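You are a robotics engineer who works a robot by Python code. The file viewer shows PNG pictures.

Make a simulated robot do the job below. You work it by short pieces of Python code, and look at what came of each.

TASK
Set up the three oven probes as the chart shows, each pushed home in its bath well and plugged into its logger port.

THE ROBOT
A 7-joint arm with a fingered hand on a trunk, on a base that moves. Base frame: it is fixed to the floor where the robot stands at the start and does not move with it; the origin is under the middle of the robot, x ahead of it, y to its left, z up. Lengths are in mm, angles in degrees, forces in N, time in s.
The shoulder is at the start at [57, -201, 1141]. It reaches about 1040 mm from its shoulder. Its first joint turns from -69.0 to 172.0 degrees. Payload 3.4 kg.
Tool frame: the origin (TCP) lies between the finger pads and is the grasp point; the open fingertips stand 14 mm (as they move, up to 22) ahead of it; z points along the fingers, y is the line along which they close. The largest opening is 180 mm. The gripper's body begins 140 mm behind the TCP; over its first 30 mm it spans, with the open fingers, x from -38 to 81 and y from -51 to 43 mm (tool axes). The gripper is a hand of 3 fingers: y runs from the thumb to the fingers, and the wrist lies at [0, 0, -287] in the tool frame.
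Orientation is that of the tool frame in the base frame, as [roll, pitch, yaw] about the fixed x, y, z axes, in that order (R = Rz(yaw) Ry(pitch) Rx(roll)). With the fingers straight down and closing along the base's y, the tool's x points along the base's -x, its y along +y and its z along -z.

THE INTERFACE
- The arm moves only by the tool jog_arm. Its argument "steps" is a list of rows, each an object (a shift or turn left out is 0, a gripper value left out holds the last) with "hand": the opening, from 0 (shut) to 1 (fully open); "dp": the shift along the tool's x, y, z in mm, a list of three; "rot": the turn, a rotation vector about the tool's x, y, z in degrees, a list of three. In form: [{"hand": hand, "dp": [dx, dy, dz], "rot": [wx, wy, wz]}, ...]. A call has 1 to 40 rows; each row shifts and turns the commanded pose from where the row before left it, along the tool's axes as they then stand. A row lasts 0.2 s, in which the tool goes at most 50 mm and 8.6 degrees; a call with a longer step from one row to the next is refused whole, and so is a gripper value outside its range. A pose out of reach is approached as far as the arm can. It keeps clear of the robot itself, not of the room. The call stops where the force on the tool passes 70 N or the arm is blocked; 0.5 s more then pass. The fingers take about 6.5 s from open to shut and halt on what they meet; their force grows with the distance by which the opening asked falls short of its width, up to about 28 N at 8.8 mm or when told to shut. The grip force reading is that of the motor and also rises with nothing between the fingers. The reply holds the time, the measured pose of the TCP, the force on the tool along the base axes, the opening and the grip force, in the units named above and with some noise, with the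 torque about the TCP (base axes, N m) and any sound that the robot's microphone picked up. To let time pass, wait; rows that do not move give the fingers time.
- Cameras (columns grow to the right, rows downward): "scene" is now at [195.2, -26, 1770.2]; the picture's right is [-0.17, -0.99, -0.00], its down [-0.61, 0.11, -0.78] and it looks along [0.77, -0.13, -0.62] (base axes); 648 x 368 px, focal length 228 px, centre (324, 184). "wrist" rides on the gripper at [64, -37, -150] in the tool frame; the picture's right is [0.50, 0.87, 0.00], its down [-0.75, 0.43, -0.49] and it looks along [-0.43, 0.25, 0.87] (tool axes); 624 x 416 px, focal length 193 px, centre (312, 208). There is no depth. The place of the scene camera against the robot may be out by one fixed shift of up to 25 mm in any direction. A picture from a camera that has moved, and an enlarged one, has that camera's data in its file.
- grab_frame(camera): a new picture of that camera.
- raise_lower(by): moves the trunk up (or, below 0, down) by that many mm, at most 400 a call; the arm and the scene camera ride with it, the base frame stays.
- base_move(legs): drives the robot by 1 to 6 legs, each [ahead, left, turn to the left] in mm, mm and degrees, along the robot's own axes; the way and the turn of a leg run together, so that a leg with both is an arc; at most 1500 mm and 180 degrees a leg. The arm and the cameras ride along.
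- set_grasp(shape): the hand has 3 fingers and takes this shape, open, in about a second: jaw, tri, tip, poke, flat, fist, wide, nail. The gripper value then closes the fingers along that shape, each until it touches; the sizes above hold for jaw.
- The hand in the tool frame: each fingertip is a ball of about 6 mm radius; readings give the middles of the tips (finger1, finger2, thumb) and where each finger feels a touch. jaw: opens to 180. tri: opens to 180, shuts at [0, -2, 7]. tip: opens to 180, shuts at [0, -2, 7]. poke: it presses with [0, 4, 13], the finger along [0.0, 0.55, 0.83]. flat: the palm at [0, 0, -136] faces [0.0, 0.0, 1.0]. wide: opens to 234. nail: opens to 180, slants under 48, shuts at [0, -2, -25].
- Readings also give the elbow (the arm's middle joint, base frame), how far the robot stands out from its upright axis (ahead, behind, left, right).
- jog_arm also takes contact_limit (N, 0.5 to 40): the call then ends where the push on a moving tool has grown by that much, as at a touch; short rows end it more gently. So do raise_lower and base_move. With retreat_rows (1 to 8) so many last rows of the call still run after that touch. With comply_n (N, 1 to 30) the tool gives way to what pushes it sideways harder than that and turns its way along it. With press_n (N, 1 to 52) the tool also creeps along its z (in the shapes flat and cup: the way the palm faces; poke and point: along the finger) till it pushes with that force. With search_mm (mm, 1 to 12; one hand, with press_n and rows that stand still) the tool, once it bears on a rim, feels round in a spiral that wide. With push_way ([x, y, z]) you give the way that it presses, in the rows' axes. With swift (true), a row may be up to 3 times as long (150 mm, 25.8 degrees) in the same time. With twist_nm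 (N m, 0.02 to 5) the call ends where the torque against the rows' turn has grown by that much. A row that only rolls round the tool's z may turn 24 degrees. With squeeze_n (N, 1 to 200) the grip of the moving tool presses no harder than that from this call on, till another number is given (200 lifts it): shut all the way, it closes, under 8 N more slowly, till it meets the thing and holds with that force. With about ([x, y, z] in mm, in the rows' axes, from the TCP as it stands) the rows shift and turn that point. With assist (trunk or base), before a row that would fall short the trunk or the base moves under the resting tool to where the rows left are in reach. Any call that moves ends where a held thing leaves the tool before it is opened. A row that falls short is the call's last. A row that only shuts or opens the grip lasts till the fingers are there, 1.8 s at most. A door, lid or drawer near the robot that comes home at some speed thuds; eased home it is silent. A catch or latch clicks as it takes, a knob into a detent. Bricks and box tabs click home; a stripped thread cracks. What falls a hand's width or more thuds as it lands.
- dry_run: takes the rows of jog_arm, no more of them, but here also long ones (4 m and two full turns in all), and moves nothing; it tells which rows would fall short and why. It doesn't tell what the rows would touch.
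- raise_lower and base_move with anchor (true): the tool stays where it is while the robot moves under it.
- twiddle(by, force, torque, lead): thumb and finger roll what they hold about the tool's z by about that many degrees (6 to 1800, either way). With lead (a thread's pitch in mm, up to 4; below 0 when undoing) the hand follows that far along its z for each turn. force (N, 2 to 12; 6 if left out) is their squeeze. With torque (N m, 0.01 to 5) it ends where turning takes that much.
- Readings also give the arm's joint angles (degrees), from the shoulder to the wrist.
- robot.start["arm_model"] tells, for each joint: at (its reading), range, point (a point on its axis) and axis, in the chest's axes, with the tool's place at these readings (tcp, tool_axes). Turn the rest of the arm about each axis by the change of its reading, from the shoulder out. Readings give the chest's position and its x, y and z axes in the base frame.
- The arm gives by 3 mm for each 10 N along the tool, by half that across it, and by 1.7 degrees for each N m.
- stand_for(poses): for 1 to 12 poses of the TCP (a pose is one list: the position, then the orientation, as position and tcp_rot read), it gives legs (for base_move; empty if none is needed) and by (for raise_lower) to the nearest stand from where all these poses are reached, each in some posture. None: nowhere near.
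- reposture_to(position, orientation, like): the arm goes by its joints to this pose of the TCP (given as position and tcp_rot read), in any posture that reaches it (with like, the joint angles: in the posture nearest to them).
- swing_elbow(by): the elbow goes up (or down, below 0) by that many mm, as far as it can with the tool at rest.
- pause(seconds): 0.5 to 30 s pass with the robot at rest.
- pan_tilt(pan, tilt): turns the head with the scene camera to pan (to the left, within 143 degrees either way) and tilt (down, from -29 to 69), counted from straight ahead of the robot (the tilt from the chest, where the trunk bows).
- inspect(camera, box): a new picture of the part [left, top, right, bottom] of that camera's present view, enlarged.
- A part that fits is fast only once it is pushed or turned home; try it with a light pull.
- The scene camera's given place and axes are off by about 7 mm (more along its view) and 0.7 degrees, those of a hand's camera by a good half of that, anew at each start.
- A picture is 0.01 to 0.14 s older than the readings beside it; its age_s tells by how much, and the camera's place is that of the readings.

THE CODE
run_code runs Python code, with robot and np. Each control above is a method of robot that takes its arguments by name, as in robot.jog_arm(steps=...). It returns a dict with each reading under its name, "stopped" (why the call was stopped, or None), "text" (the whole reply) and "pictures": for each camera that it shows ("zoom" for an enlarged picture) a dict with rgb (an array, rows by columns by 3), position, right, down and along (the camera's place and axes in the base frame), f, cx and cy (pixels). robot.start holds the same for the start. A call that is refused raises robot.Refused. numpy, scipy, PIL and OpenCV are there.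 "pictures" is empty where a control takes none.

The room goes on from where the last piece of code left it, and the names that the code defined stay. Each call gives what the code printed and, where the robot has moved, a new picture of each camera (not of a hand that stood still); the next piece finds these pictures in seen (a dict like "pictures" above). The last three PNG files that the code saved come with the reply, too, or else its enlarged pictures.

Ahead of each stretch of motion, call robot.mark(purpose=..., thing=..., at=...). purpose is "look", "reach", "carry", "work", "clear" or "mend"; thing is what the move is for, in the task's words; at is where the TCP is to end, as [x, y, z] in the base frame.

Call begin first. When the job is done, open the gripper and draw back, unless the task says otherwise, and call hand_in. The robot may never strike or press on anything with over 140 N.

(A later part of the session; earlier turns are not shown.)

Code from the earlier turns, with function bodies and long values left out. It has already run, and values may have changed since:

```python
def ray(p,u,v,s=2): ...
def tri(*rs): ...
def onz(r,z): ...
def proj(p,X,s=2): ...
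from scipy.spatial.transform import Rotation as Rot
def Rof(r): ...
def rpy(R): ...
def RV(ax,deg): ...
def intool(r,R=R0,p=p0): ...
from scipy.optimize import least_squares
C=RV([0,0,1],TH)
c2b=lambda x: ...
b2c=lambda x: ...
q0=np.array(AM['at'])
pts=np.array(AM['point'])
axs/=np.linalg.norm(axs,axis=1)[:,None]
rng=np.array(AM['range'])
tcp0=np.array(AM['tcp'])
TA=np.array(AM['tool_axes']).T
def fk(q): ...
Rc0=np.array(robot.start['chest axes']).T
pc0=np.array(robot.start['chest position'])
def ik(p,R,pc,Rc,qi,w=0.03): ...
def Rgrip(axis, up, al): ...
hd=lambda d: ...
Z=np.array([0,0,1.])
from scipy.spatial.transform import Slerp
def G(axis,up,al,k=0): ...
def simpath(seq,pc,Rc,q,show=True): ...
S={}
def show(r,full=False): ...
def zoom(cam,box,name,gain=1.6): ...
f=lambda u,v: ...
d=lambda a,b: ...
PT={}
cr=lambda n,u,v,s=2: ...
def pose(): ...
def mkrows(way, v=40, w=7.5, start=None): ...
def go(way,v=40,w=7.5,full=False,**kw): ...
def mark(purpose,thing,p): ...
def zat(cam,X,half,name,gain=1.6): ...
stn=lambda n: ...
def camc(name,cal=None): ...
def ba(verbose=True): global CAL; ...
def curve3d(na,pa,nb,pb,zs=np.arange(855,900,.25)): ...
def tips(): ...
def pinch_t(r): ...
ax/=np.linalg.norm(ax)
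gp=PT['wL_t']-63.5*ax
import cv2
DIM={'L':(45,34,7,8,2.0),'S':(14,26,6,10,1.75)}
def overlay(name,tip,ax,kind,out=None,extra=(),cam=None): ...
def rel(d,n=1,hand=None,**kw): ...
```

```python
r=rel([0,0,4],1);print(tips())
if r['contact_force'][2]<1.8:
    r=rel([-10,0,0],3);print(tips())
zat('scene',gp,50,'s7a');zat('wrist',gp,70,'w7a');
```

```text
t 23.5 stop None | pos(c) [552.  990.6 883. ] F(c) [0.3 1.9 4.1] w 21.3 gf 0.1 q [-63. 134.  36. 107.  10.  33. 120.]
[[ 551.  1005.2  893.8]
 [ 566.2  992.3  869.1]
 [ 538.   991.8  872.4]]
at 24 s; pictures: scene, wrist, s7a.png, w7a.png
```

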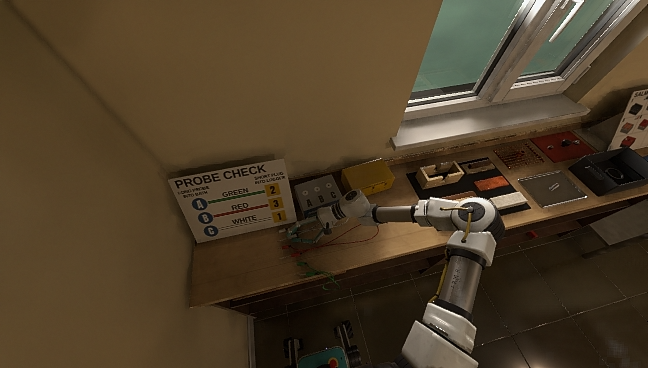

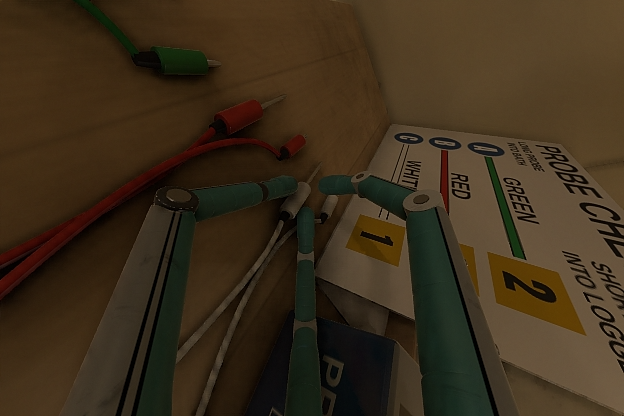

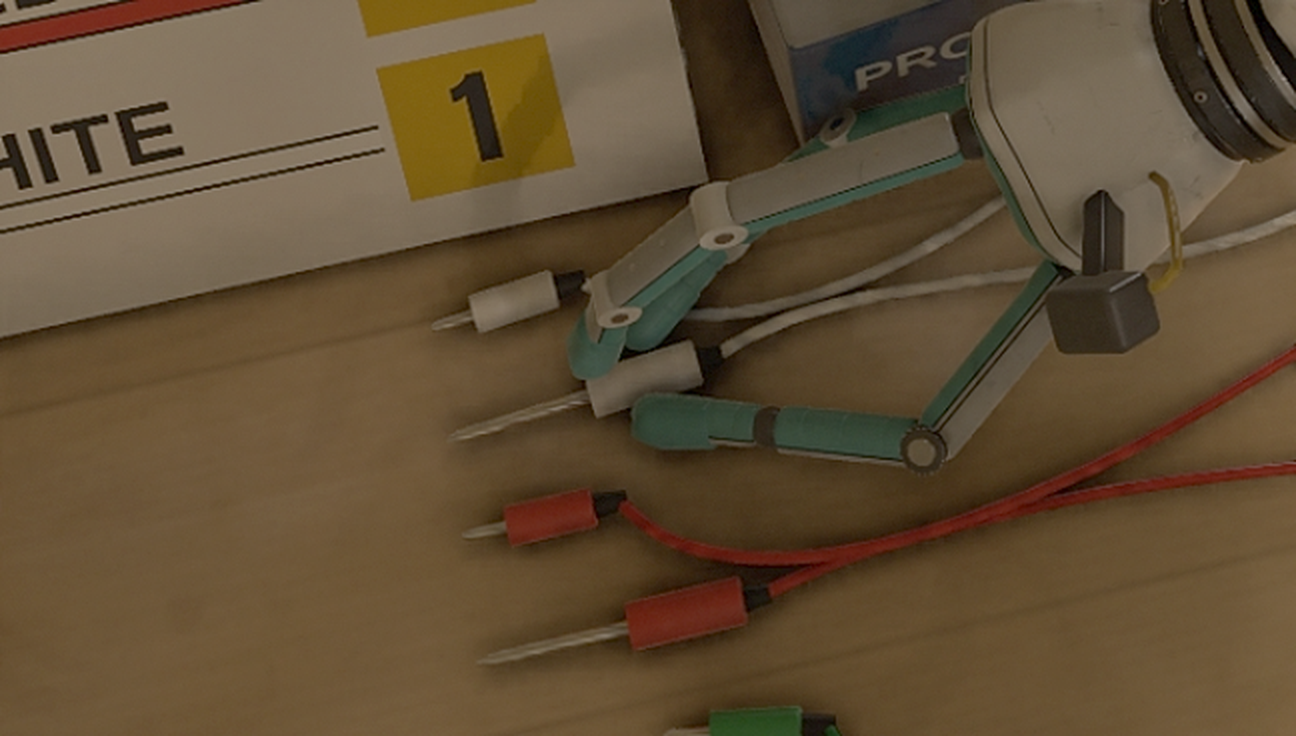

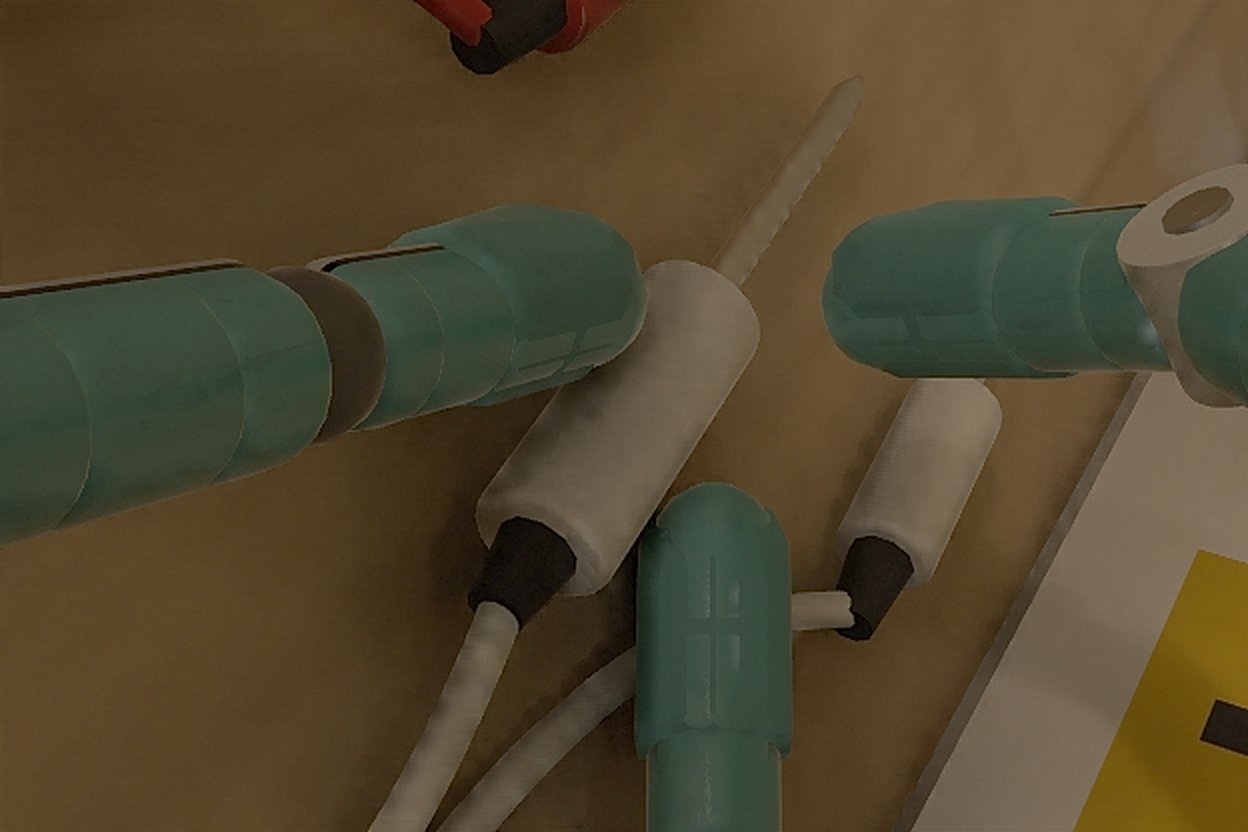

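```python
print(S['fingertips'],S['torque'])
r=show(robot.pause(seconds=0.8),True);print(tips())
```

```text
[[14.7, 7.9, 7.3], [-17.0, 6.6, 8.1], [-0.2, -16.3, 6.7]] [-0.03, -0.04, 0.03]
clock: 24.3
position: [1133.8, -27.8, 882.4]
tcp_rot: [139.0, -48.3, 78.5]
contact_force: [0.3, 0.0, 2.8]
mean force: [1.25, 0.78, 2.49]
torque: [0.0, -0.06, 0.04]
grip_width: 21.3
grip_force: 0.0
shape: jaw
fingertips: [[14.7, 7.9, 7.3], [-16.2, 7.0, 7.0], [-0.2, -16.3, 6.7]]
joint angles: [-63.2, 133.5, 36.3, 106.7, 10.1, 32.5, 120.0]
elbow: [616.5, -56.7, 1212.7]
trunk travel left (down, up): [-250.0, 293.0]
robot x, y, heading: [869.8, 461.7, -61.2]
stands out: [615.0, 281.0, 267.0, 559.0]
chest position: [886.4, 417.7, 1143.3]
chest axes: [[0.473, -0.8718, -0.1273], [0.8792, 0.4765, 0.0041], [0.0571, -0.1139, 0.9919]]
head pan, tilt: [-13.9, 54.9]
[[ 552.4 1004.6  893.2]
 [ 567.6  991.1  869.8]
 [ 539.4  991.2  871.8]]
at 24 s; pictures: scene, wrist
```

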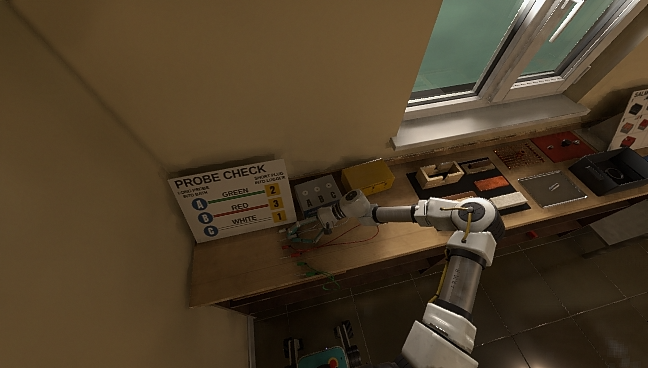

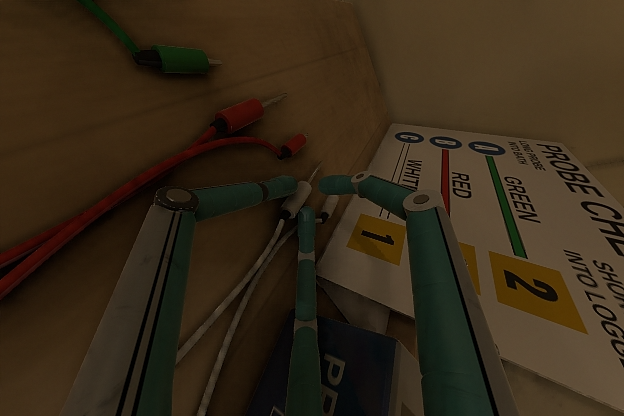

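```python
p,R=pose()
r=go([(p+[0,0,3],R,None,2),(p+[-5,0,2],R,None,2),(p+[-12,-1,-1],RV(Z,5)@R,None,3)],full=True);print(tips())
zat('scene',gp,50,'s8a');zat('wrist',gp,70,'w8a');
```

```text
clock: 26.3
position: [1126.1, -18.1, 880.4]
tcp_rot: [139.0, -48.6, 83.7]
contact_force: [-0.2, -0.1, 0.1]
torque: [0.01, -0.04, 0.03]
grip_width: 20.7
grip_force: 0.0
shape: jaw
fingertips: [[14.7, 7.9, 7.3], [-15.0, 8.7, 7.5], [-0.2, -16.3, 6.7]]
joint angles: [-63.0, 135.3, 35.2, 104.1, 9.0, 38.4, 118.8]
elbow: [630.4, -57.4, 1213.7]
joints allow a turn about the tool's z of: [70.0, -290.0]
trunk travel left (down, up): [-250.0, 293.0]
robot x, y, heading: [869.8, 461.7, -61.2]
stands out: [618.0, 281.0, 267.0, 551.0]
chest position: [884.8, 417.1, 1144.4]
chest axes: [[0.473, -0.8717, -0.1276], [0.8792, 0.4764, 0.0045], [0.0569, -0.1143, 0.9918]]
head pan, tilt: [-13.9, 54.9]
[[ 539.  1002.2  891.2]
 [ 555.9  991.6  869.2]
 [ 527.1  987.7  869.8]]
at 26 s; pictures: scene, wrist, s8a.png, w8a.png
```

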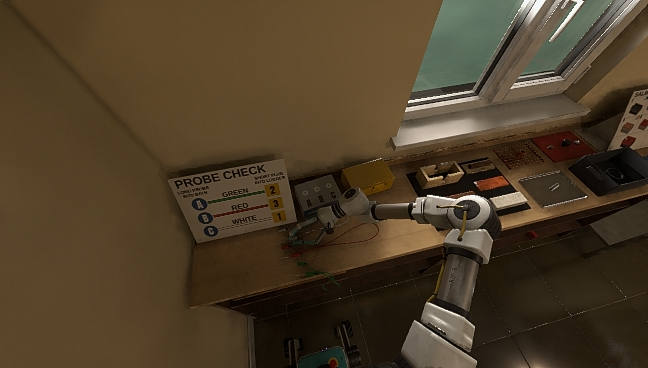

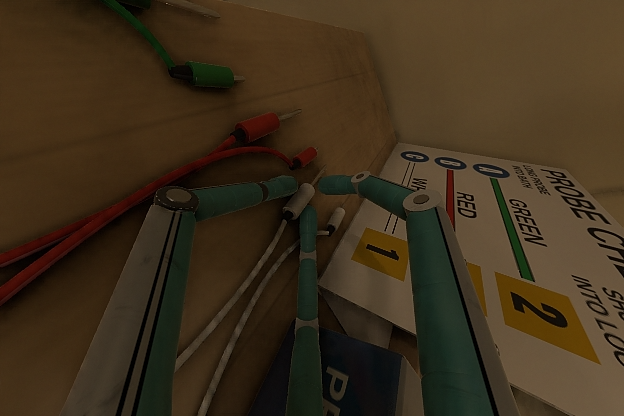

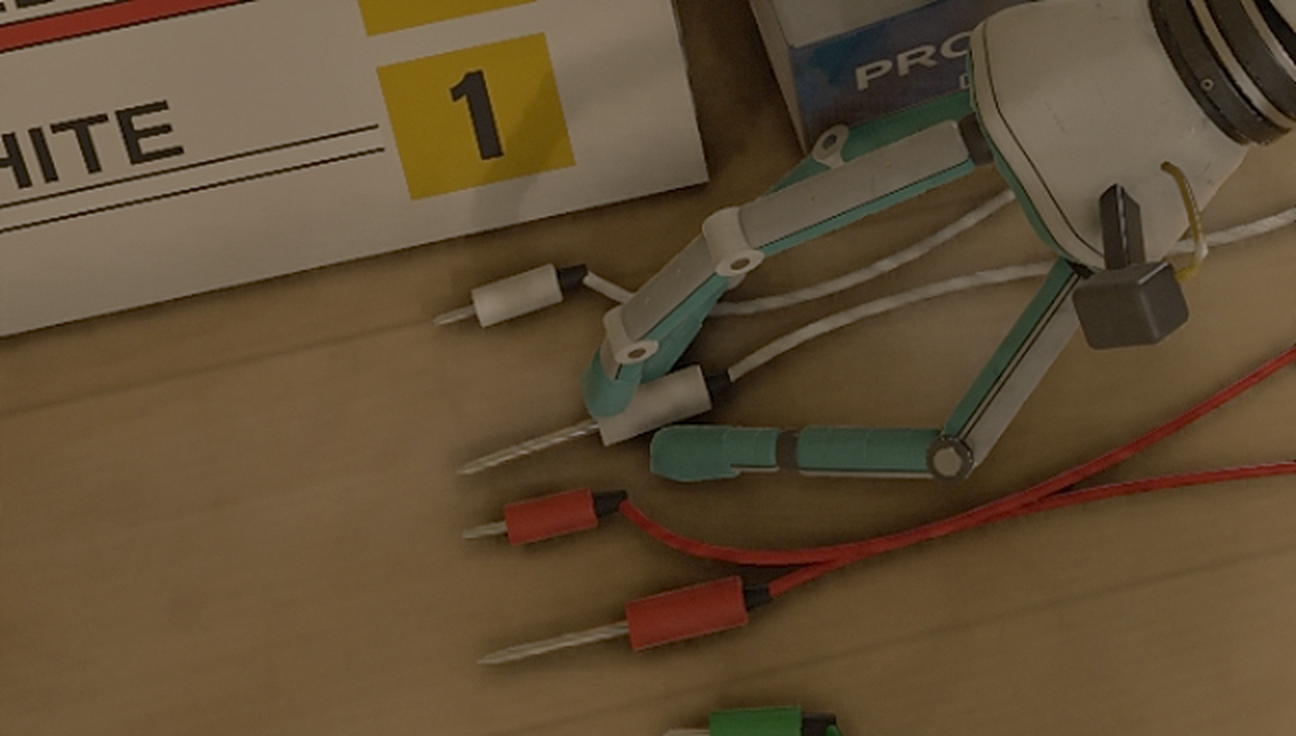

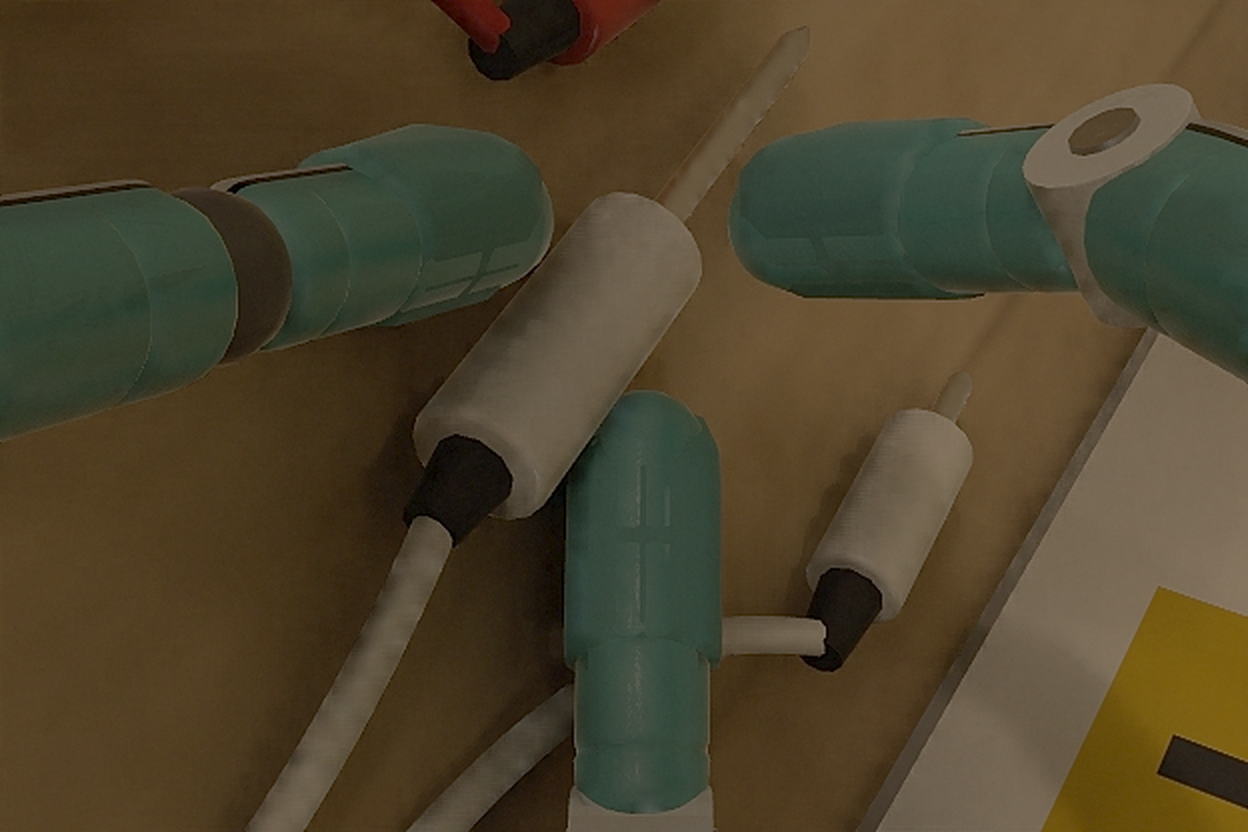

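```python
print(onz(cr('w8a',806,28),867.3),onz(cr('w8a',431,520),867.3))
r=rel([1,0,-6],6,contact_limit=2.5,full=True);print(tips(),b2c(S['torque'])*1000)
zat('wrist',pose()[0],60,'w9a');
```

```text
[ 536.1 1049.7  867.3] [546.3 964.2 867.3]
clock: 28.1
position: [1126.5, -18.9, 877.0]
tcp_rot: [139.0, -48.5, 83.6]
contact_force: [-0.8, -0.2, 1.6]
torque: [0.0, 0.05, -0.02]
grip_width: 20.6
grip_force: 0.0
shape: jaw
fingertips: [[14.7, 7.9, 7.3], [-13.5, 8.5, 7.8], [-0.3, -16.1, 7.1]]
touch: [-, -, [-4.0, -17.9, 13.4]]
joint angles: [-63.4, 135.4, 35.2, 104.0, 9.2, 38.2, 118.4]
elbow: [622.8, -57.1, 1213.2]
joints allow a turn about the tool's z of: [70.0, -290.0]
trunk travel left (down, up): [-250.0, 293.0]
robot x, y, heading: [869.8, 461.7, -61.2]
stands out: [618.0, 281.0, 267.0, 551.0]
chest position: [884.5, 417.3, 1144.4]
chest axes: [[0.4731, -0.8717, -0.1274], [0.8792, 0.4765, 0.0046], [0.0567, -0.1142, 0.9918]]
head pan, tilt: [-13.9, 54.9]
stopped in row 6: the force on the tool changed by as much as was asked; the commanded pose now lies on the row's line, as far along as the tool got
[[ 539.9 1002.2  887.8]
 [ 555.8  992.3  866.7]
 [ 528.2  988.1  866.2]] [-44.2  23.3 -20. ]
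at 28 s; pictures: scene, wrist, w9a.png
```

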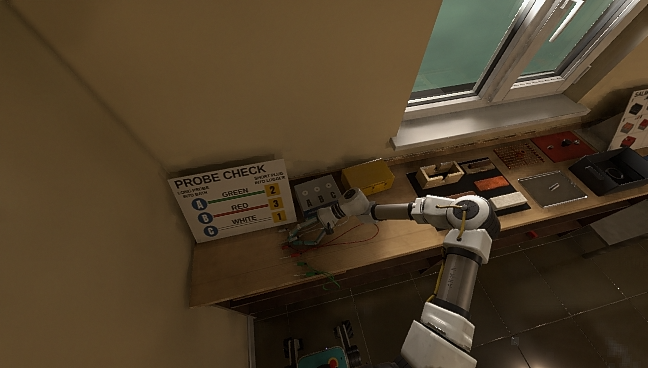

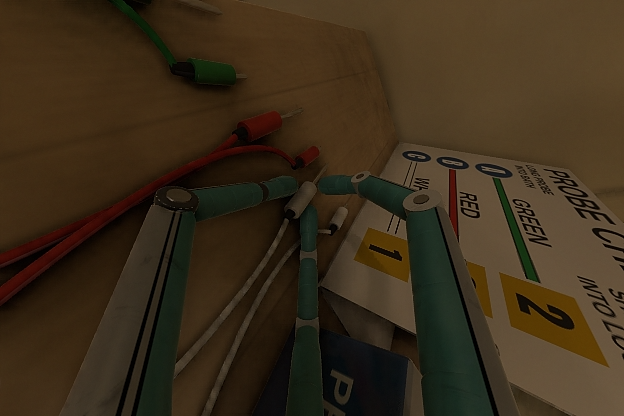

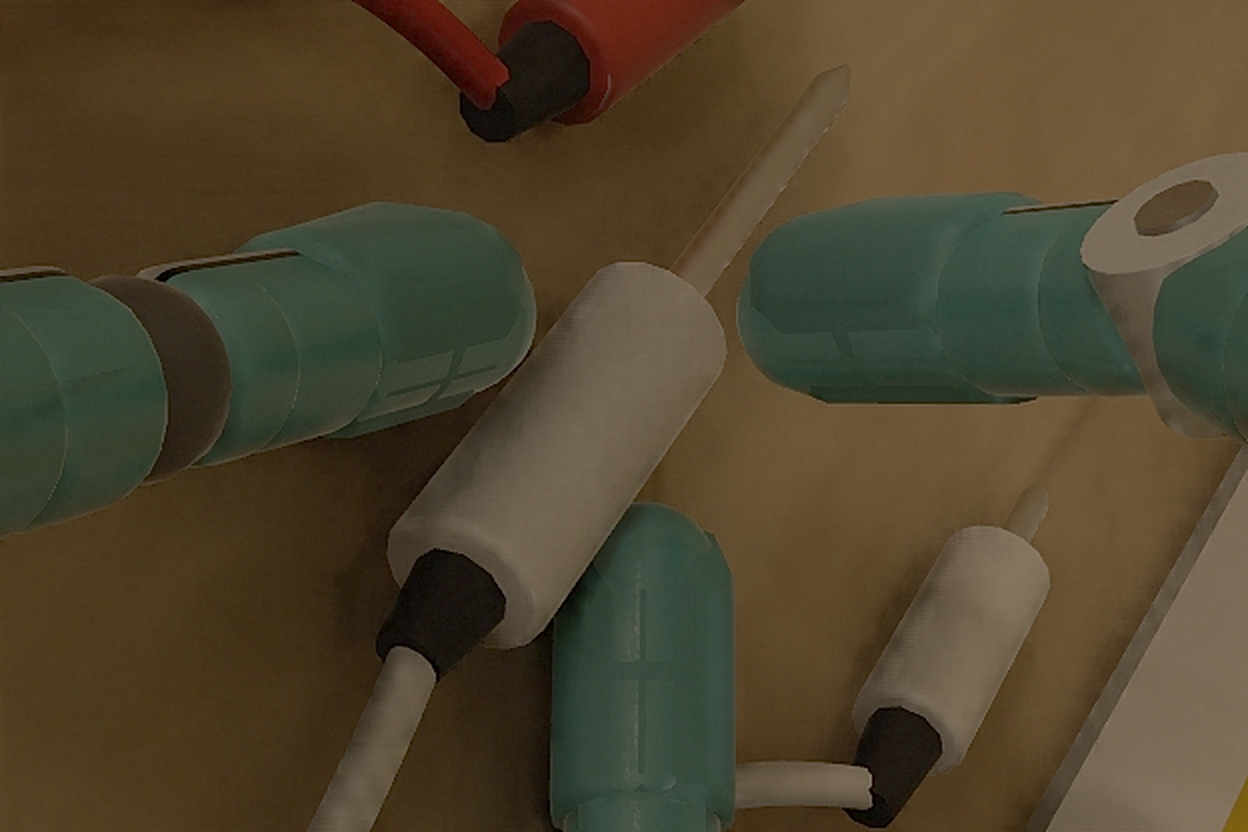

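```python
mark('reach','white probe',pose()[0])
r=rel([0,0,-1.5],2,hand=0,still=4,squeeze_n=12,full=True);print(tips())
zat('scene',gp,50,'s10a');zat('wrist',pose()[0],60,'w10a');
```

```text
clock: 31.0
position: [1127.5, -19.4, 879.2]
tcp_rot: [138.7, -48.6, 84.0]
contact_force: [-0.5, 0.6, 4.0]
mean force: [-0.74, 0.9, 5.84]
torque: [0.05, -0.02, -0.02]
grip_width: 2.9
grip_force: 5.4
shape: jaw
fingertips: [[2.4, -1.0, 5.5], [1.1, 6.7, 5.9], [-0.4, -7.3, 5.7]]
joint angles: [-63.5, 135.4, 35.3, 103.9, 9.3, 38.4, 118.3]
elbow: [629.9, -56.6, 1213.2]
joints allow a turn about the tool's z of: [70.0, -290.0]
trunk travel left (down, up): [-250.0, 293.0]
robot x, y, heading: [869.8, 461.7, -61.2]
stands out: [618.0, 281.0, 267.0, 551.0]
chest position: [885.6, 418.3, 1143.5]
chest axes: [[0.4732, -0.8718, -0.1268], [0.8792, 0.4765, 0.0046], [0.0565, -0.1136, 0.9919]]
head pan, tilt: [-13.9, 54.9]
[[540.3 993.6 877.8]
 [547.4 996.1 880. ]
 [536.6 990.5 872.9]]
at 31 s; pictures: scene, wrist, s10a.png, w10a.png
```

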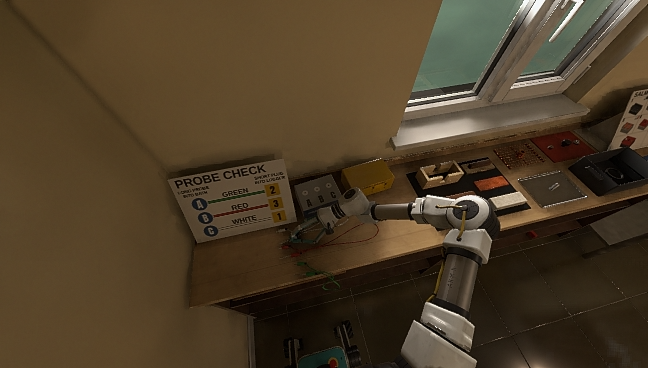

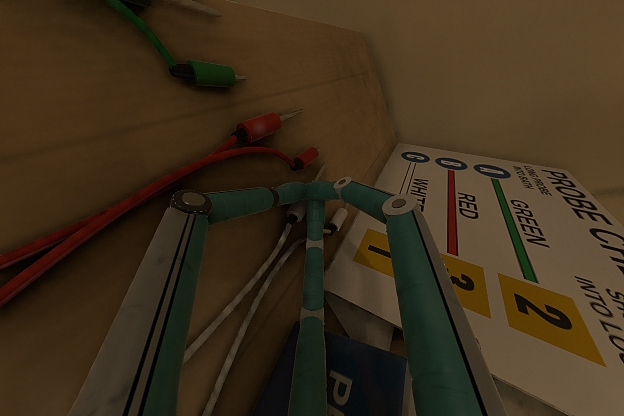

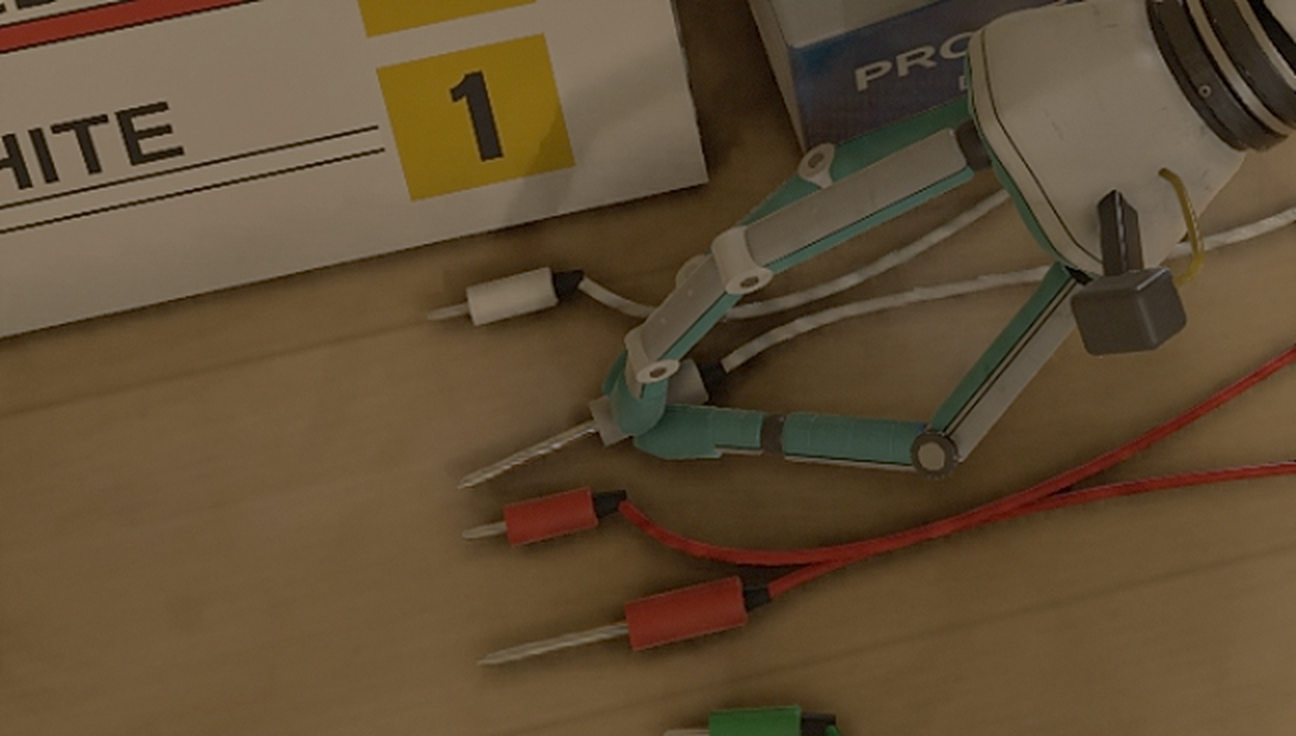

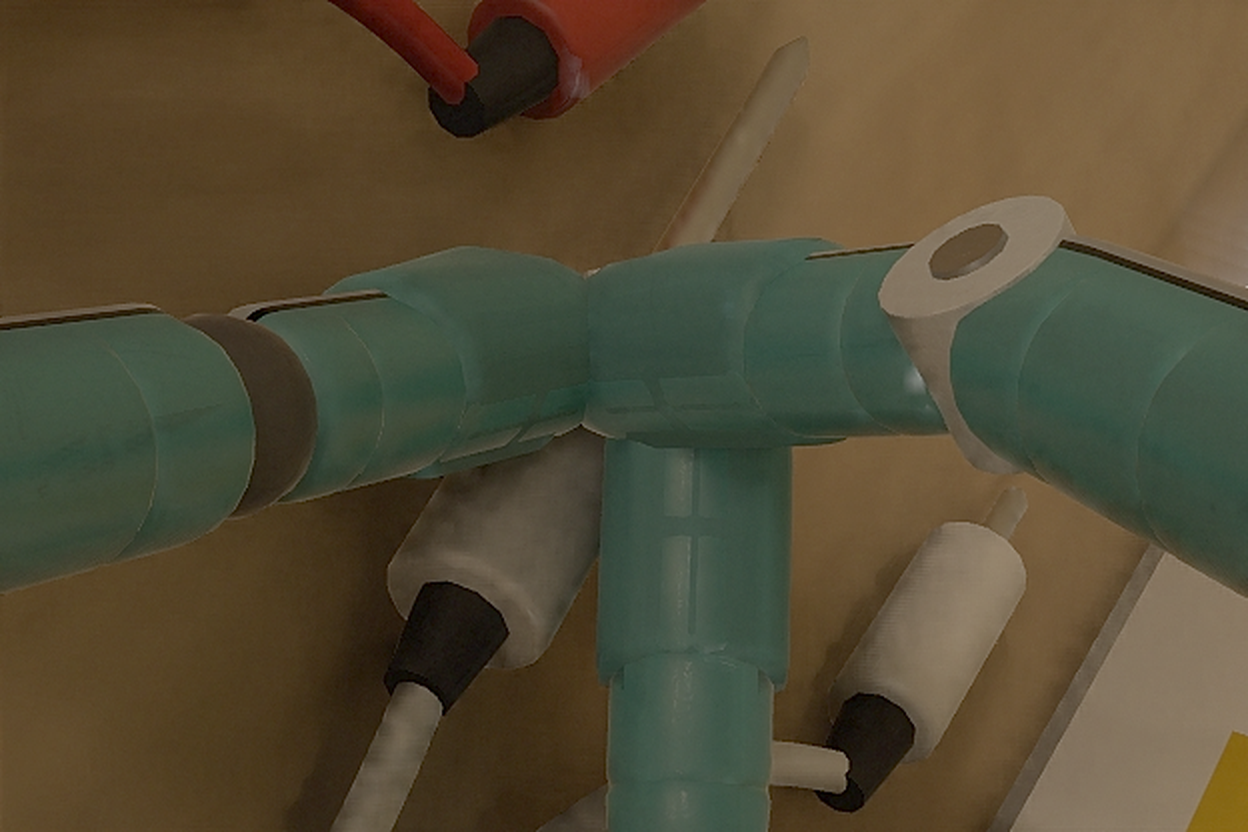

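```python
def anchored(name,known,cam=None):
    # turn a camera a little so that known fixed points fall on their pixels
    c=dict(cam or camc(name));M=np.c_[c['right'],c['down'],c['along']]
    def mk(x):
        M2=M@Rot.from_rotvec(np.radians(x)).as_matrix();return dict(c,right=M2[:,0],down=M2[:,1],along=M2[:,2])
    s=least_squares(lambda x:np.r_[np.concatenate([proj(mk(x),PT[k])-uv for k,uv in known.items()]),x/.2],np.zeros(3))
    return mk(s.x)
for sn,wn,st,sb,wt,wb in [('s4a','w4a',(447,427),(722,356),(912,39),(462,622)),('s5a','w5a',(447,438),(720,343),(896,12),(500,662)),('s10a','w10a',(458,487),(724,367),(805,37),(419,690))]:
    cs=anchored(sn,{'q1':(412,201),'q2':(376,68),'q3':(543,34),'q4':(575,166)})
    print(sn,tri(ray(cs,*st),cr(wn,*wt)),tri(ray(cs,*sb),cr(wn,*wb)))
t_=tri(ray(cs,*st),cr(wn,*wt))[0];b_=tri(ray(cs,*sb),cr(wn,*wb))[0]
overlay('w10a',t_,t_-b_,'L',extra=tips())
zoom('wrist',[140,150,460,416],'w10b',1.9);
```

```text
s4a (array([ 552. , 1054.6,  866.7]), [0.6, 0.6]) (array([555.8, 968.3, 864.2]), [0.4, 0.4])
s5a (array([ 548.8, 1055.1,  866.3]), [0.5, 0.5]) (array([559.8, 968.1, 865.3]), [0.3, 0.3])
s10a (array([ 533.5, 1053.7,  866.2]), [0.5, 0.5]) (array([552.6, 968.2, 865.1]), [0.4, 0.4])
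at 31 s; pictures: w10a_o.png, w10b.png
```

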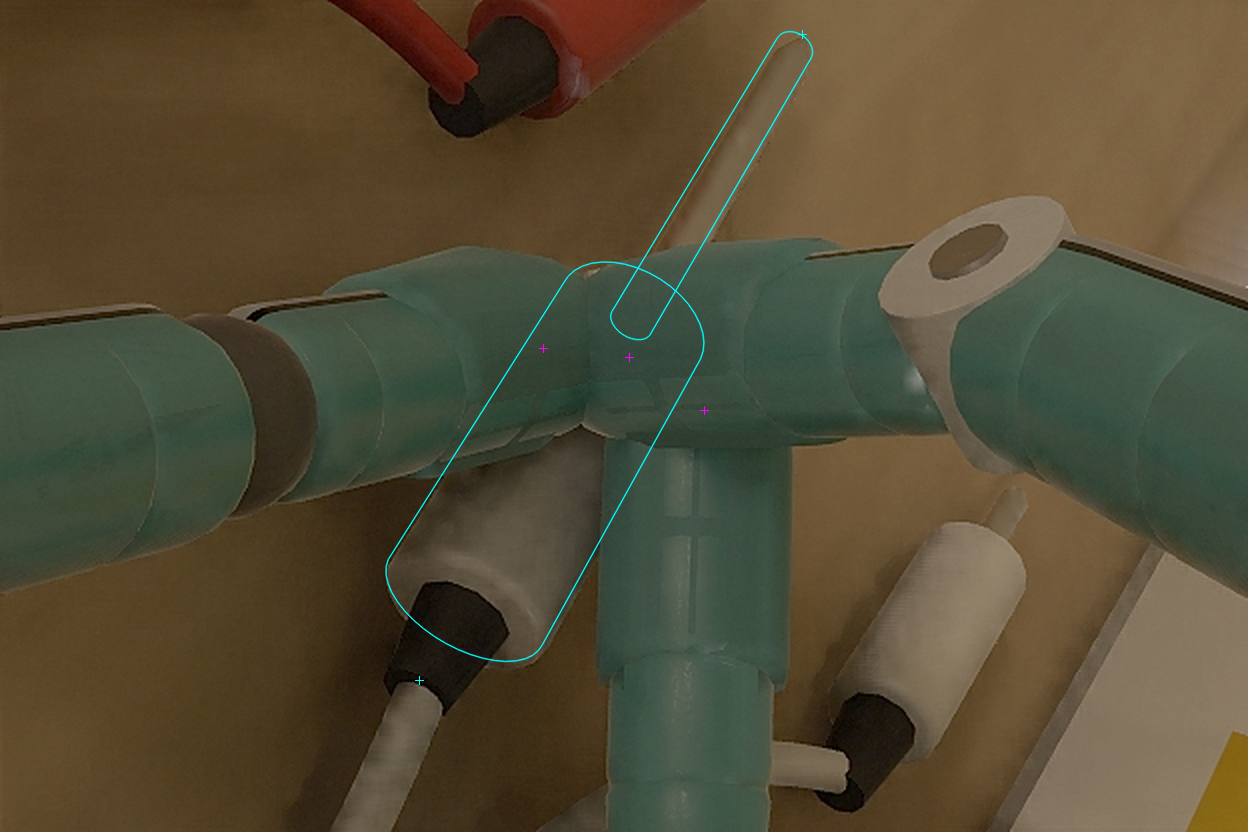

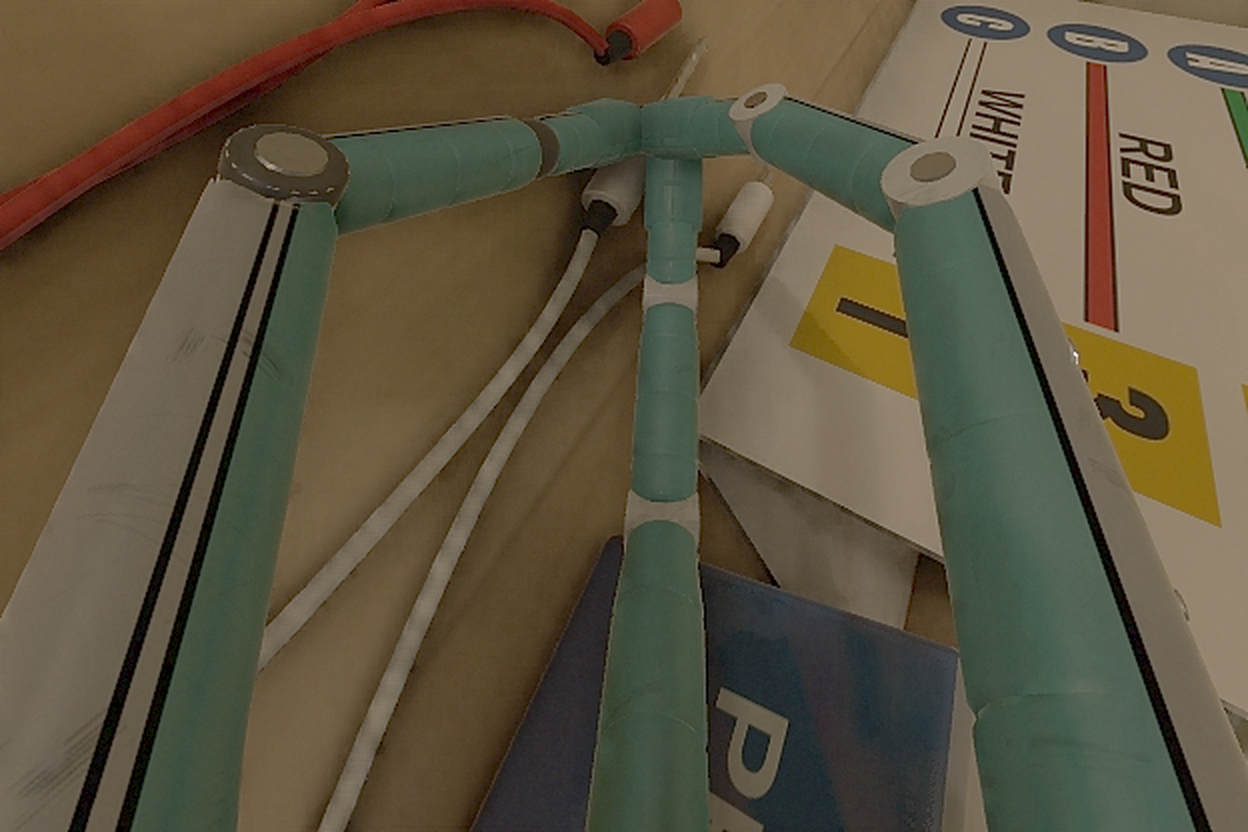

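```python
ax=t_-b_;ax[2]=0;ax/=np.linalg.norm(ax);gp=t_-63*ax;gp[2]=866.2
Rv=G(ax,Z,88,-90)
tgt=gp-Rv@np.array([0,-4.0,7.0]);print(gp,tgt,Rv@[0,1,0])
p,R=pose()
way=[(p+[0,0,7],R,29,2),(tgt+[0,0,22],Rv,None,9),(tgt+[0,0,13],Rv,None,1)]
d=robot.dry_run(steps=mkrows(way))['text'];print(d)
if 'every row' in d:
    mark('mend','white probe',tgt)
    r=go(way,full=True);print(tips())
    zat('scene',gp,50,'s11a');zat('wrist',gp,80,'w11a');
```

```text
[547.2 992.2 866.2] [551.2 992.8 873.2] [ 1.   0.2 -0. ]
would fall short: row 7, 8, 9, 10, 11 (row 7: joint 2, 7 at its end (1 is at the shoulder); short by 1.0 mm and 5.0 degrees; another posture of the arm reaches the last pose; with assist the robot looks for a place from which the rows are in reach)
fingertips at the last pose, as now bent (base frame): [[1137.0, -21.0, 877.0], [1141.0, -28.0, 877.0], [1131.0, -18.0, 877.0]]
at 31 s; pictures: scene, wrist
```

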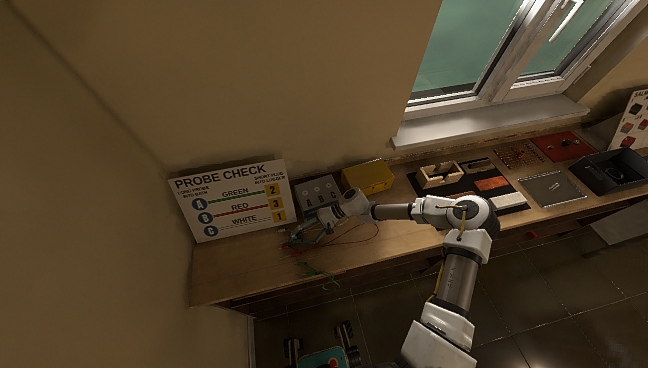

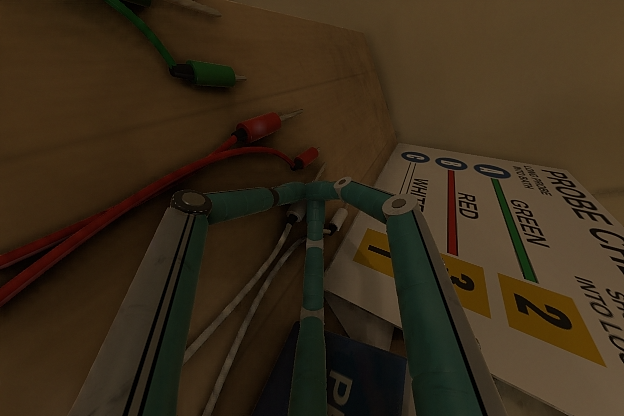

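```python
def chest(): return b2c(S['chest position']),C.T@np.array(S['chest axes']).T
pc,Rc=chest()
for dz,dy in [(0,0),(0,90),(100,0)]:
  for k in (-90,-30,90):
    seq=[('pickL',([547,992,875],G(hd(102),Z,88,k))),('lean',([547,992,880],G(hd(102),Z,40,k))),('C',([707,803,990],G(-Z,hd(-135),60,k))),('wS',([592,1030,875],G(hd(90),Z,88,k))),('lean',([580,1030,880],G(hd(70),Z,40,k))),('p1',([635,670,890],G(hd(6),Z,60,k))),('gL',([396,950,875],G(hd(81),Z,88,k))),('A',([695,907,990],G(-Z,hd(-160),60,k))),('p3',([650,552,890],G(hd(6),Z,60,k)))]
    print(dz,dy,k);simpath(seq,pc+[0,dy,dz],Rc,np.array(S['joint angles']))
```

```text
0 0 -90
   pickL [-42. 147.  23. 105. -23.  35. 172.] 149.7 [ 334.  587. 1333.]
   lean [-56. 144.  30. 100.   5.  42. 154.] 118.4 [ 364.  572. 1259.]
   C [-50. 115.  38. 104. -21.  14.  23.] 0.1 [ 232.  445. 1220.]
   wS [-66. 147.  74. 115.  98. -67.  81.] 73.1 [ 392.  603. 1231.]
   lean [-61. 136.  45. 125.  53.  -9. 127.] 41.1 [ 346.  535. 1227.]
   p1 [-38. 115.  32. 127.  66. -49. 152.] 0.1 [ 212.  442. 1247.]
   gL [-55. 146.  67. 142.  99. -67. 111.] 0.2 [ 367.  594. 1286.]
   A [-48. 134.  37. 128.  12. -43.  20.] 0.7 [ 313.  524. 1281.]
   p3 [-27. 116.  14.  94. -72.  38. -83.] 0.1 [ 189.  440. 1268.]
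0 0 -30
   pickL [-66. 147.  75. 118.  99. -72. 131.] 89.5 [ 392.  603. 1232.]
   lean [-64. 137.  61. 104. 151. -44.  76.] 8.5 [ 357.  546. 1223.]
   C [-38. 120.  32. 119.  94.  -6. -22.] 0.1 [ 231.  458. 1266.]
   wS [-66. 147.  74. 115.  98. -67. 141.] 73.2 [ 392.  603. 1231.]
   lean [-66. 133.  54. 125.  67. -15. 172.] 41.1 [ 342.  524. 1206.]
   p1 [-66. 105.  71. 114.  89. -57. 172.] 87.5 [ 190.  419. 1168.]
   gL [-54. 146.  66. 142.  99. -65. 171.] 32.5 [ 365.  597. 1293.]
   A [-48. 134.  37. 128.  12. -43.  80.] 0.8 [ 313.  524. 1280.]
   p3 [-27. 116.  14.  94. -72.  38. -23.] 0.1 [ 189.  441. 1269.]
0 0 90
   pickL [-66. 147.  70.  98. -75.  71.  49.] 47.3 [ 392.  602. 1229.]
   lean [-60. 141.  36.  98.  -3.  43. -19.] 16.8 [ 361.  558. 1238.]
   C [ -54.  114.   45.  102.  -31.   16. -148.] 0.2 [ 231.  441. 1206.]
   wS [-66. 147.  74. 115.  98. -67. -99.] 73.2 [ 392.  603. 1231.]
   lean [-61. 136.  44. 125.  51.  -8. -51.] 41.2 [ 346.  536. 1230.]
   p1 [-32. 119.  23. 127.  66. -43. -25.] 0.1 [ 216.  455. 1278.]
   gL [-55. 146.  67. 142.  99. -67. -69.] 0.2 [ 367.  594. 1286.]
   A [ -43.  138.   30.  127.    8.  -40. -151.] 0.8 [ 312.  542. 1312.]
   p3 [ -25.  147.  -10.  103. -164.  -11. -144.] 83.4 [ 263.  571. 1394.]
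0 90 -90
   pickL [-37. 147.  16. 104. -26.  40. 172.] 108.0 [ 316.  673. 1354.]
   lean [-52. 138.  21.  98.   5.  50. 148.] 76.7 [ 332.  627. 1269.]
   C [-43. 110.  30.  98. -11.  24.  10.] 0.1 [ 196.  517. 1213.]
   wS [-66. 147.  73. 110. 101. -74.  74.] 15.6 [ 392.  692. 1231.]
   lean [-50. 130.  39. 126. 113.  -9.  69.] 0.2 [ 299.  593. 1265.]
   p1 [-26. 110.  19. 121.  74. -45. 135.] 0.1 [ 167.  515. 1242.]
   gL [-30. 147.  38. 144. 109. -47.  92.] 10.0 [ 285.  682. 1393.]
   A [-39. 124.  25. 127.   7. -31.  18.] 1.8 [ 250.  564. 1278.]
   p3 [ -24.  110.   10.   83.  -63.   40. -102.] 0.0 [ 166.  515. 1243.]
0 90 -30
   pickL [-57. 145.  63. 117. 105. -69. 123.] 74.0 [ 370.  680. 1273.]
   lean [-61. 129.  56. 102. 154. -52.  67.] 0.2 [ 318.  595. 1223.]
   C [-43. 109.  45. 109. 127. -24. -62.] 0.1 [ 191.  516. 1217.]
   wS [-66. 147.  73. 110. 101. -74. 134.] 15.6 [ 392.  692. 1231.]
   lean [-49. 131.  38. 126. 117.  -9. 125.] 0.2 [ 300.  598. 1271.]
   p1 [-21. 147.  -8. 117. 121.  -7. 172.] 15.0 [ 245.  661. 1408.]
   gL [-30. 147.  38. 144. 109. -47. 152.] 10.0 [ 285.  682. 1393.]
   A [-39. 124.  25. 127.   7. -31.  78.] 1.8 [ 250.  564. 1278.]
   p3 [-24. 111.   9.  84. -62.  40. -42.] 0.0 [ 166.  515. 1245.]
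0 90 90
   pickL [-59. 146.  59.  96. -70.  70.  42.] 8.9 [ 378.  685. 1261.]
   lean [-55. 135.  27.  96.  -2.  51. -27.] 0.1 [ 327.  613. 1249.]
   C [ -52.  107.   42.   96.  -23.   27. -161.] 0.2 [ 194.  513. 1189.]
   wS [-66. 147.  68.  90. -74.  73.  53.] 24.0 [ 392.  692. 1228.]
   lean [-54. 128.  31. 115.  -8.  13.  -0.] 0.3 [ 297.  581. 1236.]
   p1 [-22. 121.   6.  99. -71.  32. 102.] 0.0 [ 194.  548. 1303.]
   gL [-45. 135.  49. 126. -75.  63.  78.] 0.1 [ 309.  623. 1302.]
   A [ -41.  124.   45.  117. -132.   31.  -19.] 0.1 [ 255.  569. 1281.]
   p3 [ -29.  147.  -15.   90. -164.  -22. -146.] 26.6 [ 276.  658. 1382.]
100 0 -90
   pickL [-56. 147.  25. 102. -27.  28. 172.] 147.5 [ 372.  588. 1366.]
   lean [-66. 147.  27.  97.  14.  37. 140.] 114.2 [ 389.  589. 1310.]
   C [-66. 115.  44. 110.  27.   1. -32.] 1.8 [ 246.  444. 1272.]
   wS [-66. 147.  60. 118.  90. -53.  83.] 94.6 [ 392.  600. 1324.]
   lean [-64. 147.  44. 113. 164.   2.  20.] 57.4 [ 389.  595. 1328.]
   p1 [-38. 147.   2. 114. 164.   7.  70.] 55.9 [ 316.  577. 1447.]
   gL [-66. 147.  57. 141.  79. -62. 116.] 6.2 [ 392.  599. 1322.]
   A [-58. 139.  31. 122.  -7. -45.  36.] 7.8 [ 351.  547. 1343.]
   p3 [-40. 120.  11.  92. -70.  22. -83.] 0.0 [ 234.  455. 1354.]
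100 0 -30
   pickL [-66. 147.  60. 121.  90. -57. 134.] 57.2 [ 392.  600. 1324.]
   lean [-66. 146.  48.  99. 164. -35.  58.] 24.6 [ 388.  589. 1317.]
   C [-66. 115.  45. 112.  37.  -0.  19.] 1.5 [ 245.  444. 1272.]
   wS [-66. 147.  60. 118.  90. -53. 143.] 94.7 [ 392.  600. 1324.]
   lean [-64. 147.  44. 113. 164.   2.  80.] 57.5 [ 389.  595. 1328.]
   p1 [-38. 147.   2. 114. 164.   7. 130.] 55.9 [ 316.  577. 1447.]
   gL [-66. 147.  58. 139.  83. -62. 172.] 53.5 [ 392.  599. 1323.]
   A [-58. 139.  31. 122.  -7. -45.  96.] 7.9 [ 351.  547. 1342.]
   p3 [-40. 120.  10.  92. -70.  21. -23.] 0.0 [ 234.  455. 1354.]
100 0 90
   pickL [-66. 147.  57. 101. -77.  55.  48.] 66.3 [ 392.  599. 1323.]
   lean [-66. 147.  27.  97.  14.  37. -39.] 33.4 [ 389.  589. 1310.]
   C [ -66.  115.   45.  104.  -12.    7. -172.] 11.8 [ 248.  445. 1273.]
   wS [-66. 147.  60. 118.  90. -53. -97.] 94.7 [ 392.  600. 1324.]
   lean [ -64.  147.   44.  113.  164.    2. -160.] 57.5 [ 389.  595. 1328.]
   p1 [ -38.  147.    2.  114.  164.    7. -110.] 55.8 [ 316.  577. 1447.]
   gL [-66. 147.  57. 141.  79. -62. -64.] 6.3 [ 392.  599. 1322.]
   A [ -57.  141.   29.  122.   -8.  -44. -141.] 7.9 [ 353.  554. 1352.]
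   p3 [ -39.  147.   -4.  100. -164.   -3. -144.] 64.1 [ 319.  574. 1441.]
at 31 s; pictures: none, as the robot has not moved
```

```python
import time
def rod(a,t):
    K=np.array([[0,-a[2],a[1]],[a[2],0,-a[0]],[-a[1],a[0],0]]);return np.eye(3)+np.sin(t)*K+(1-np.cos(t))*K@K
def fkj(q):
    R=np.eye(3);t=np.zeros(3);Jp=[];Ja=[]
    for i in range(7):
        Jp.append(R@pts[i]+t);Ja.append(R@axs[i]);Ri=rod(axs[i],np.radians(q[i]-q0[i]));t=R@(pts[i]-Ri@pts[i])+t;R=R@Ri
    return R@tcp0+t,R@TA,np.array(Jp),np.array(Ja)
def ik(p,R,pc,Rc,q,it=25):
    pl=Rc.T@(p-pc);Rl=Rc.T@R;q=np.array(q,float)
    for n in range(it+1):
        a,B,Jp,Ja=fkj(q);e=np.r_[pl-a,300*Rot.from_matrix(Rl@B.T).as_rotvec()]
        if n==it or (n>5 and np.linalg.norm(e)<.3): break
        J=np.r_[np.cross(Ja,a-Jp).T,300*Ja.T]*np.pi/180
        g=(np.exp(-(q-rng[:,0])/10)-np.exp(-(rng[:,1]-q)/10))*6*(n<5)
        free=np.ones(7)
        for _ in range(3):
            Jf=J*free;Ji=Jf.T@np.linalg.inv(Jf@Jf.T+.05*np.eye(6));dq=Ji@e+(np.eye(7)-Ji@Jf)@(g*free)
            bad=((q<=rng[:,0])&(dq<0))|((q>=rng[:,1])&(dq>0))
            if not bad.any(): break
            free[bad]=0
        dq*=min(1,8/np.abs(dq).max());q=np.clip(q+dq,rng[:,0],rng[:,1])
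    return q,np.linalg.norm(e),Jp@Rc.T+pc
def simpath(seq,pc,Rc,q,show=True,lift=60):
    p,R,_,_=fkj(q);p=Rc@p+pc;R=Rc@R;out=[]
    for name,(p1,R1) in seq:
        sl=Slerp([0,1],Rot.from_matrix([R,R1]));em=0;dm=0;L=lift*(np.linalg.norm(p1-p)>60)
        for t in np.linspace(0,1,9)[1:]:
            qo=q;q,e,J=ik(p+(np.array(p1)-p)*t+Z*L*np.sin(np.pi*t),sl(t).as_matrix(),pc,Rc,q);em=max(em,e);dm=max(dm,np.abs(q-qo).max())
        p,R=np.array(p1,float),R1;out.append((em,min((q-rng[:,0]).min(),(rng[:,1]-q).min())))
        if show: print('  ',name,q.round(0),round(em,1),'step',round(dm),J[3].round(0))
    return np.array(out)
def SEQ(k): return [('pickL',([547,992,875],G(hd(102),Z,88,k))),('lean',([547,992,880],G(hd(102),Z,40,k))),('C',([707,803,990],G(-Z,hd(-135),60,k))),('wS',([592,1030,875],G(hd(90),Z,88,k))),('lean',([580,1030,880],G(hd(70),Z,40,k))),('p1',([635,670,890],G(hd(6),Z,60,k))),('gL',([396,950,875],G(hd(81),Z,88,k))),('A',([695,907,990],G(-Z,hd(-160),60,k))),('rS',([520,1020,875],G(hd(90),Z,88,k))),('p3',([650,552,890],G(hd(6),Z,60,k)))]
t0=time.time()
for k,qi in [(-90,[-40,135,50,115,100,-70,70]),(90,[-40,135,50,110,-70,70,60])]:
  for st in [(0,985,20),(0,985,35),(0,1060,15),(0,1060,30),(-60,1060,30),(0,1060,45)]:
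    Rb=RV(Z,st[2]);pc=np.array([st[0],st[1],0])+Rb@pc0;Rc=Rb@Rc0;seq=SEQ(k)
    q,e,J=ik(np.array(seq[0][1][0],float),seq[0][1][1],pc,Rc,qi,60)
    o=simpath(seq,pc,Rc,q,False);print(k,st,o[:,0].round(0),o[:,1].round(0))
print(time.time()-t0)
```

```text
-90 (0, 985, 20) [ 0.  0.  0.  0.  0.  0. 37. 34.  0.  0.] [13. 14. 17.  7.  7.  9.  0.  8.  9. 23.]
-90 (0, 985, 35) [  0.   0.   0.  14.   0.   0.  68.  73. 111.  63.] [ 9. 16. 14.  9.  1.  7.  0.  0.  0. 28.]
-90 (0, 1060, 15) [ 0.  0.  0.  0.  0.  0. 39. 38.  0.  0.] [16. 15. 26. 10.  9. 17.  0.  9. 11. 30.]
-90 (0, 1060, 30) [ 0.  0.  0.  0.  0.  0. 69. 73. 91. 39.] [ 9. 22. 22.  7.  3. 13.  0.  0.  0. 29.]
-90 (-60, 1060, 30) [ 0.  0.  0.  0.  0.  0. 36. 30.  0.  0.] [20. 34. 32. 25. 13. 23.  0.  8. 14. 28.]
-90 (0, 1060, 45) [  0.   0.   0.  20.   0.   3. 102.  97.  59.  11.] [ 2. 19. 23. 10.  0. 15.  0.  0.  0. 21.]
90 (0, 985, 20) [0. 0. 0. 0. 0. 0. 0. 0. 0. 0.] [12. 10. 39.  6. 14. 29. 12. 15. 11. 31.]
90 (0, 985, 35) [0. 0. 0. 0. 0. 0. 0. 0. 0. 0.] [31. 37. 36. 23. 21. 25.  4.  9. 22. 22.]
90 (0, 1060, 15) [0. 0. 0. 0. 0. 0. 0. 0. 0. 0.] [15. 11. 38.  9. 13. 37. 11. 20. 14. 36.]
90 (0, 1060, 30) [0. 0. 0. 0. 0. 0. 0. 0. 0. 0.] [30. 40. 38. 26. 25. 25.  3. 14. 22. 25.]
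90 (-60, 1060, 30) [0. 0. 0. 0. 0. 0. 0. 0. 0. 0.] [30. 32. 40. 21. 32. 26. 13. 25. 21. 28.]
90 (0, 1060, 45) [ 0.  0.  0.  0.  0.  0. 10.  5.  0.  0.] [12. 23. 31. 21. 22. 20.  0. 13. 17. 21.]
2.113377332687378
at 31 s; pictures: none, as the robot has not moved
```

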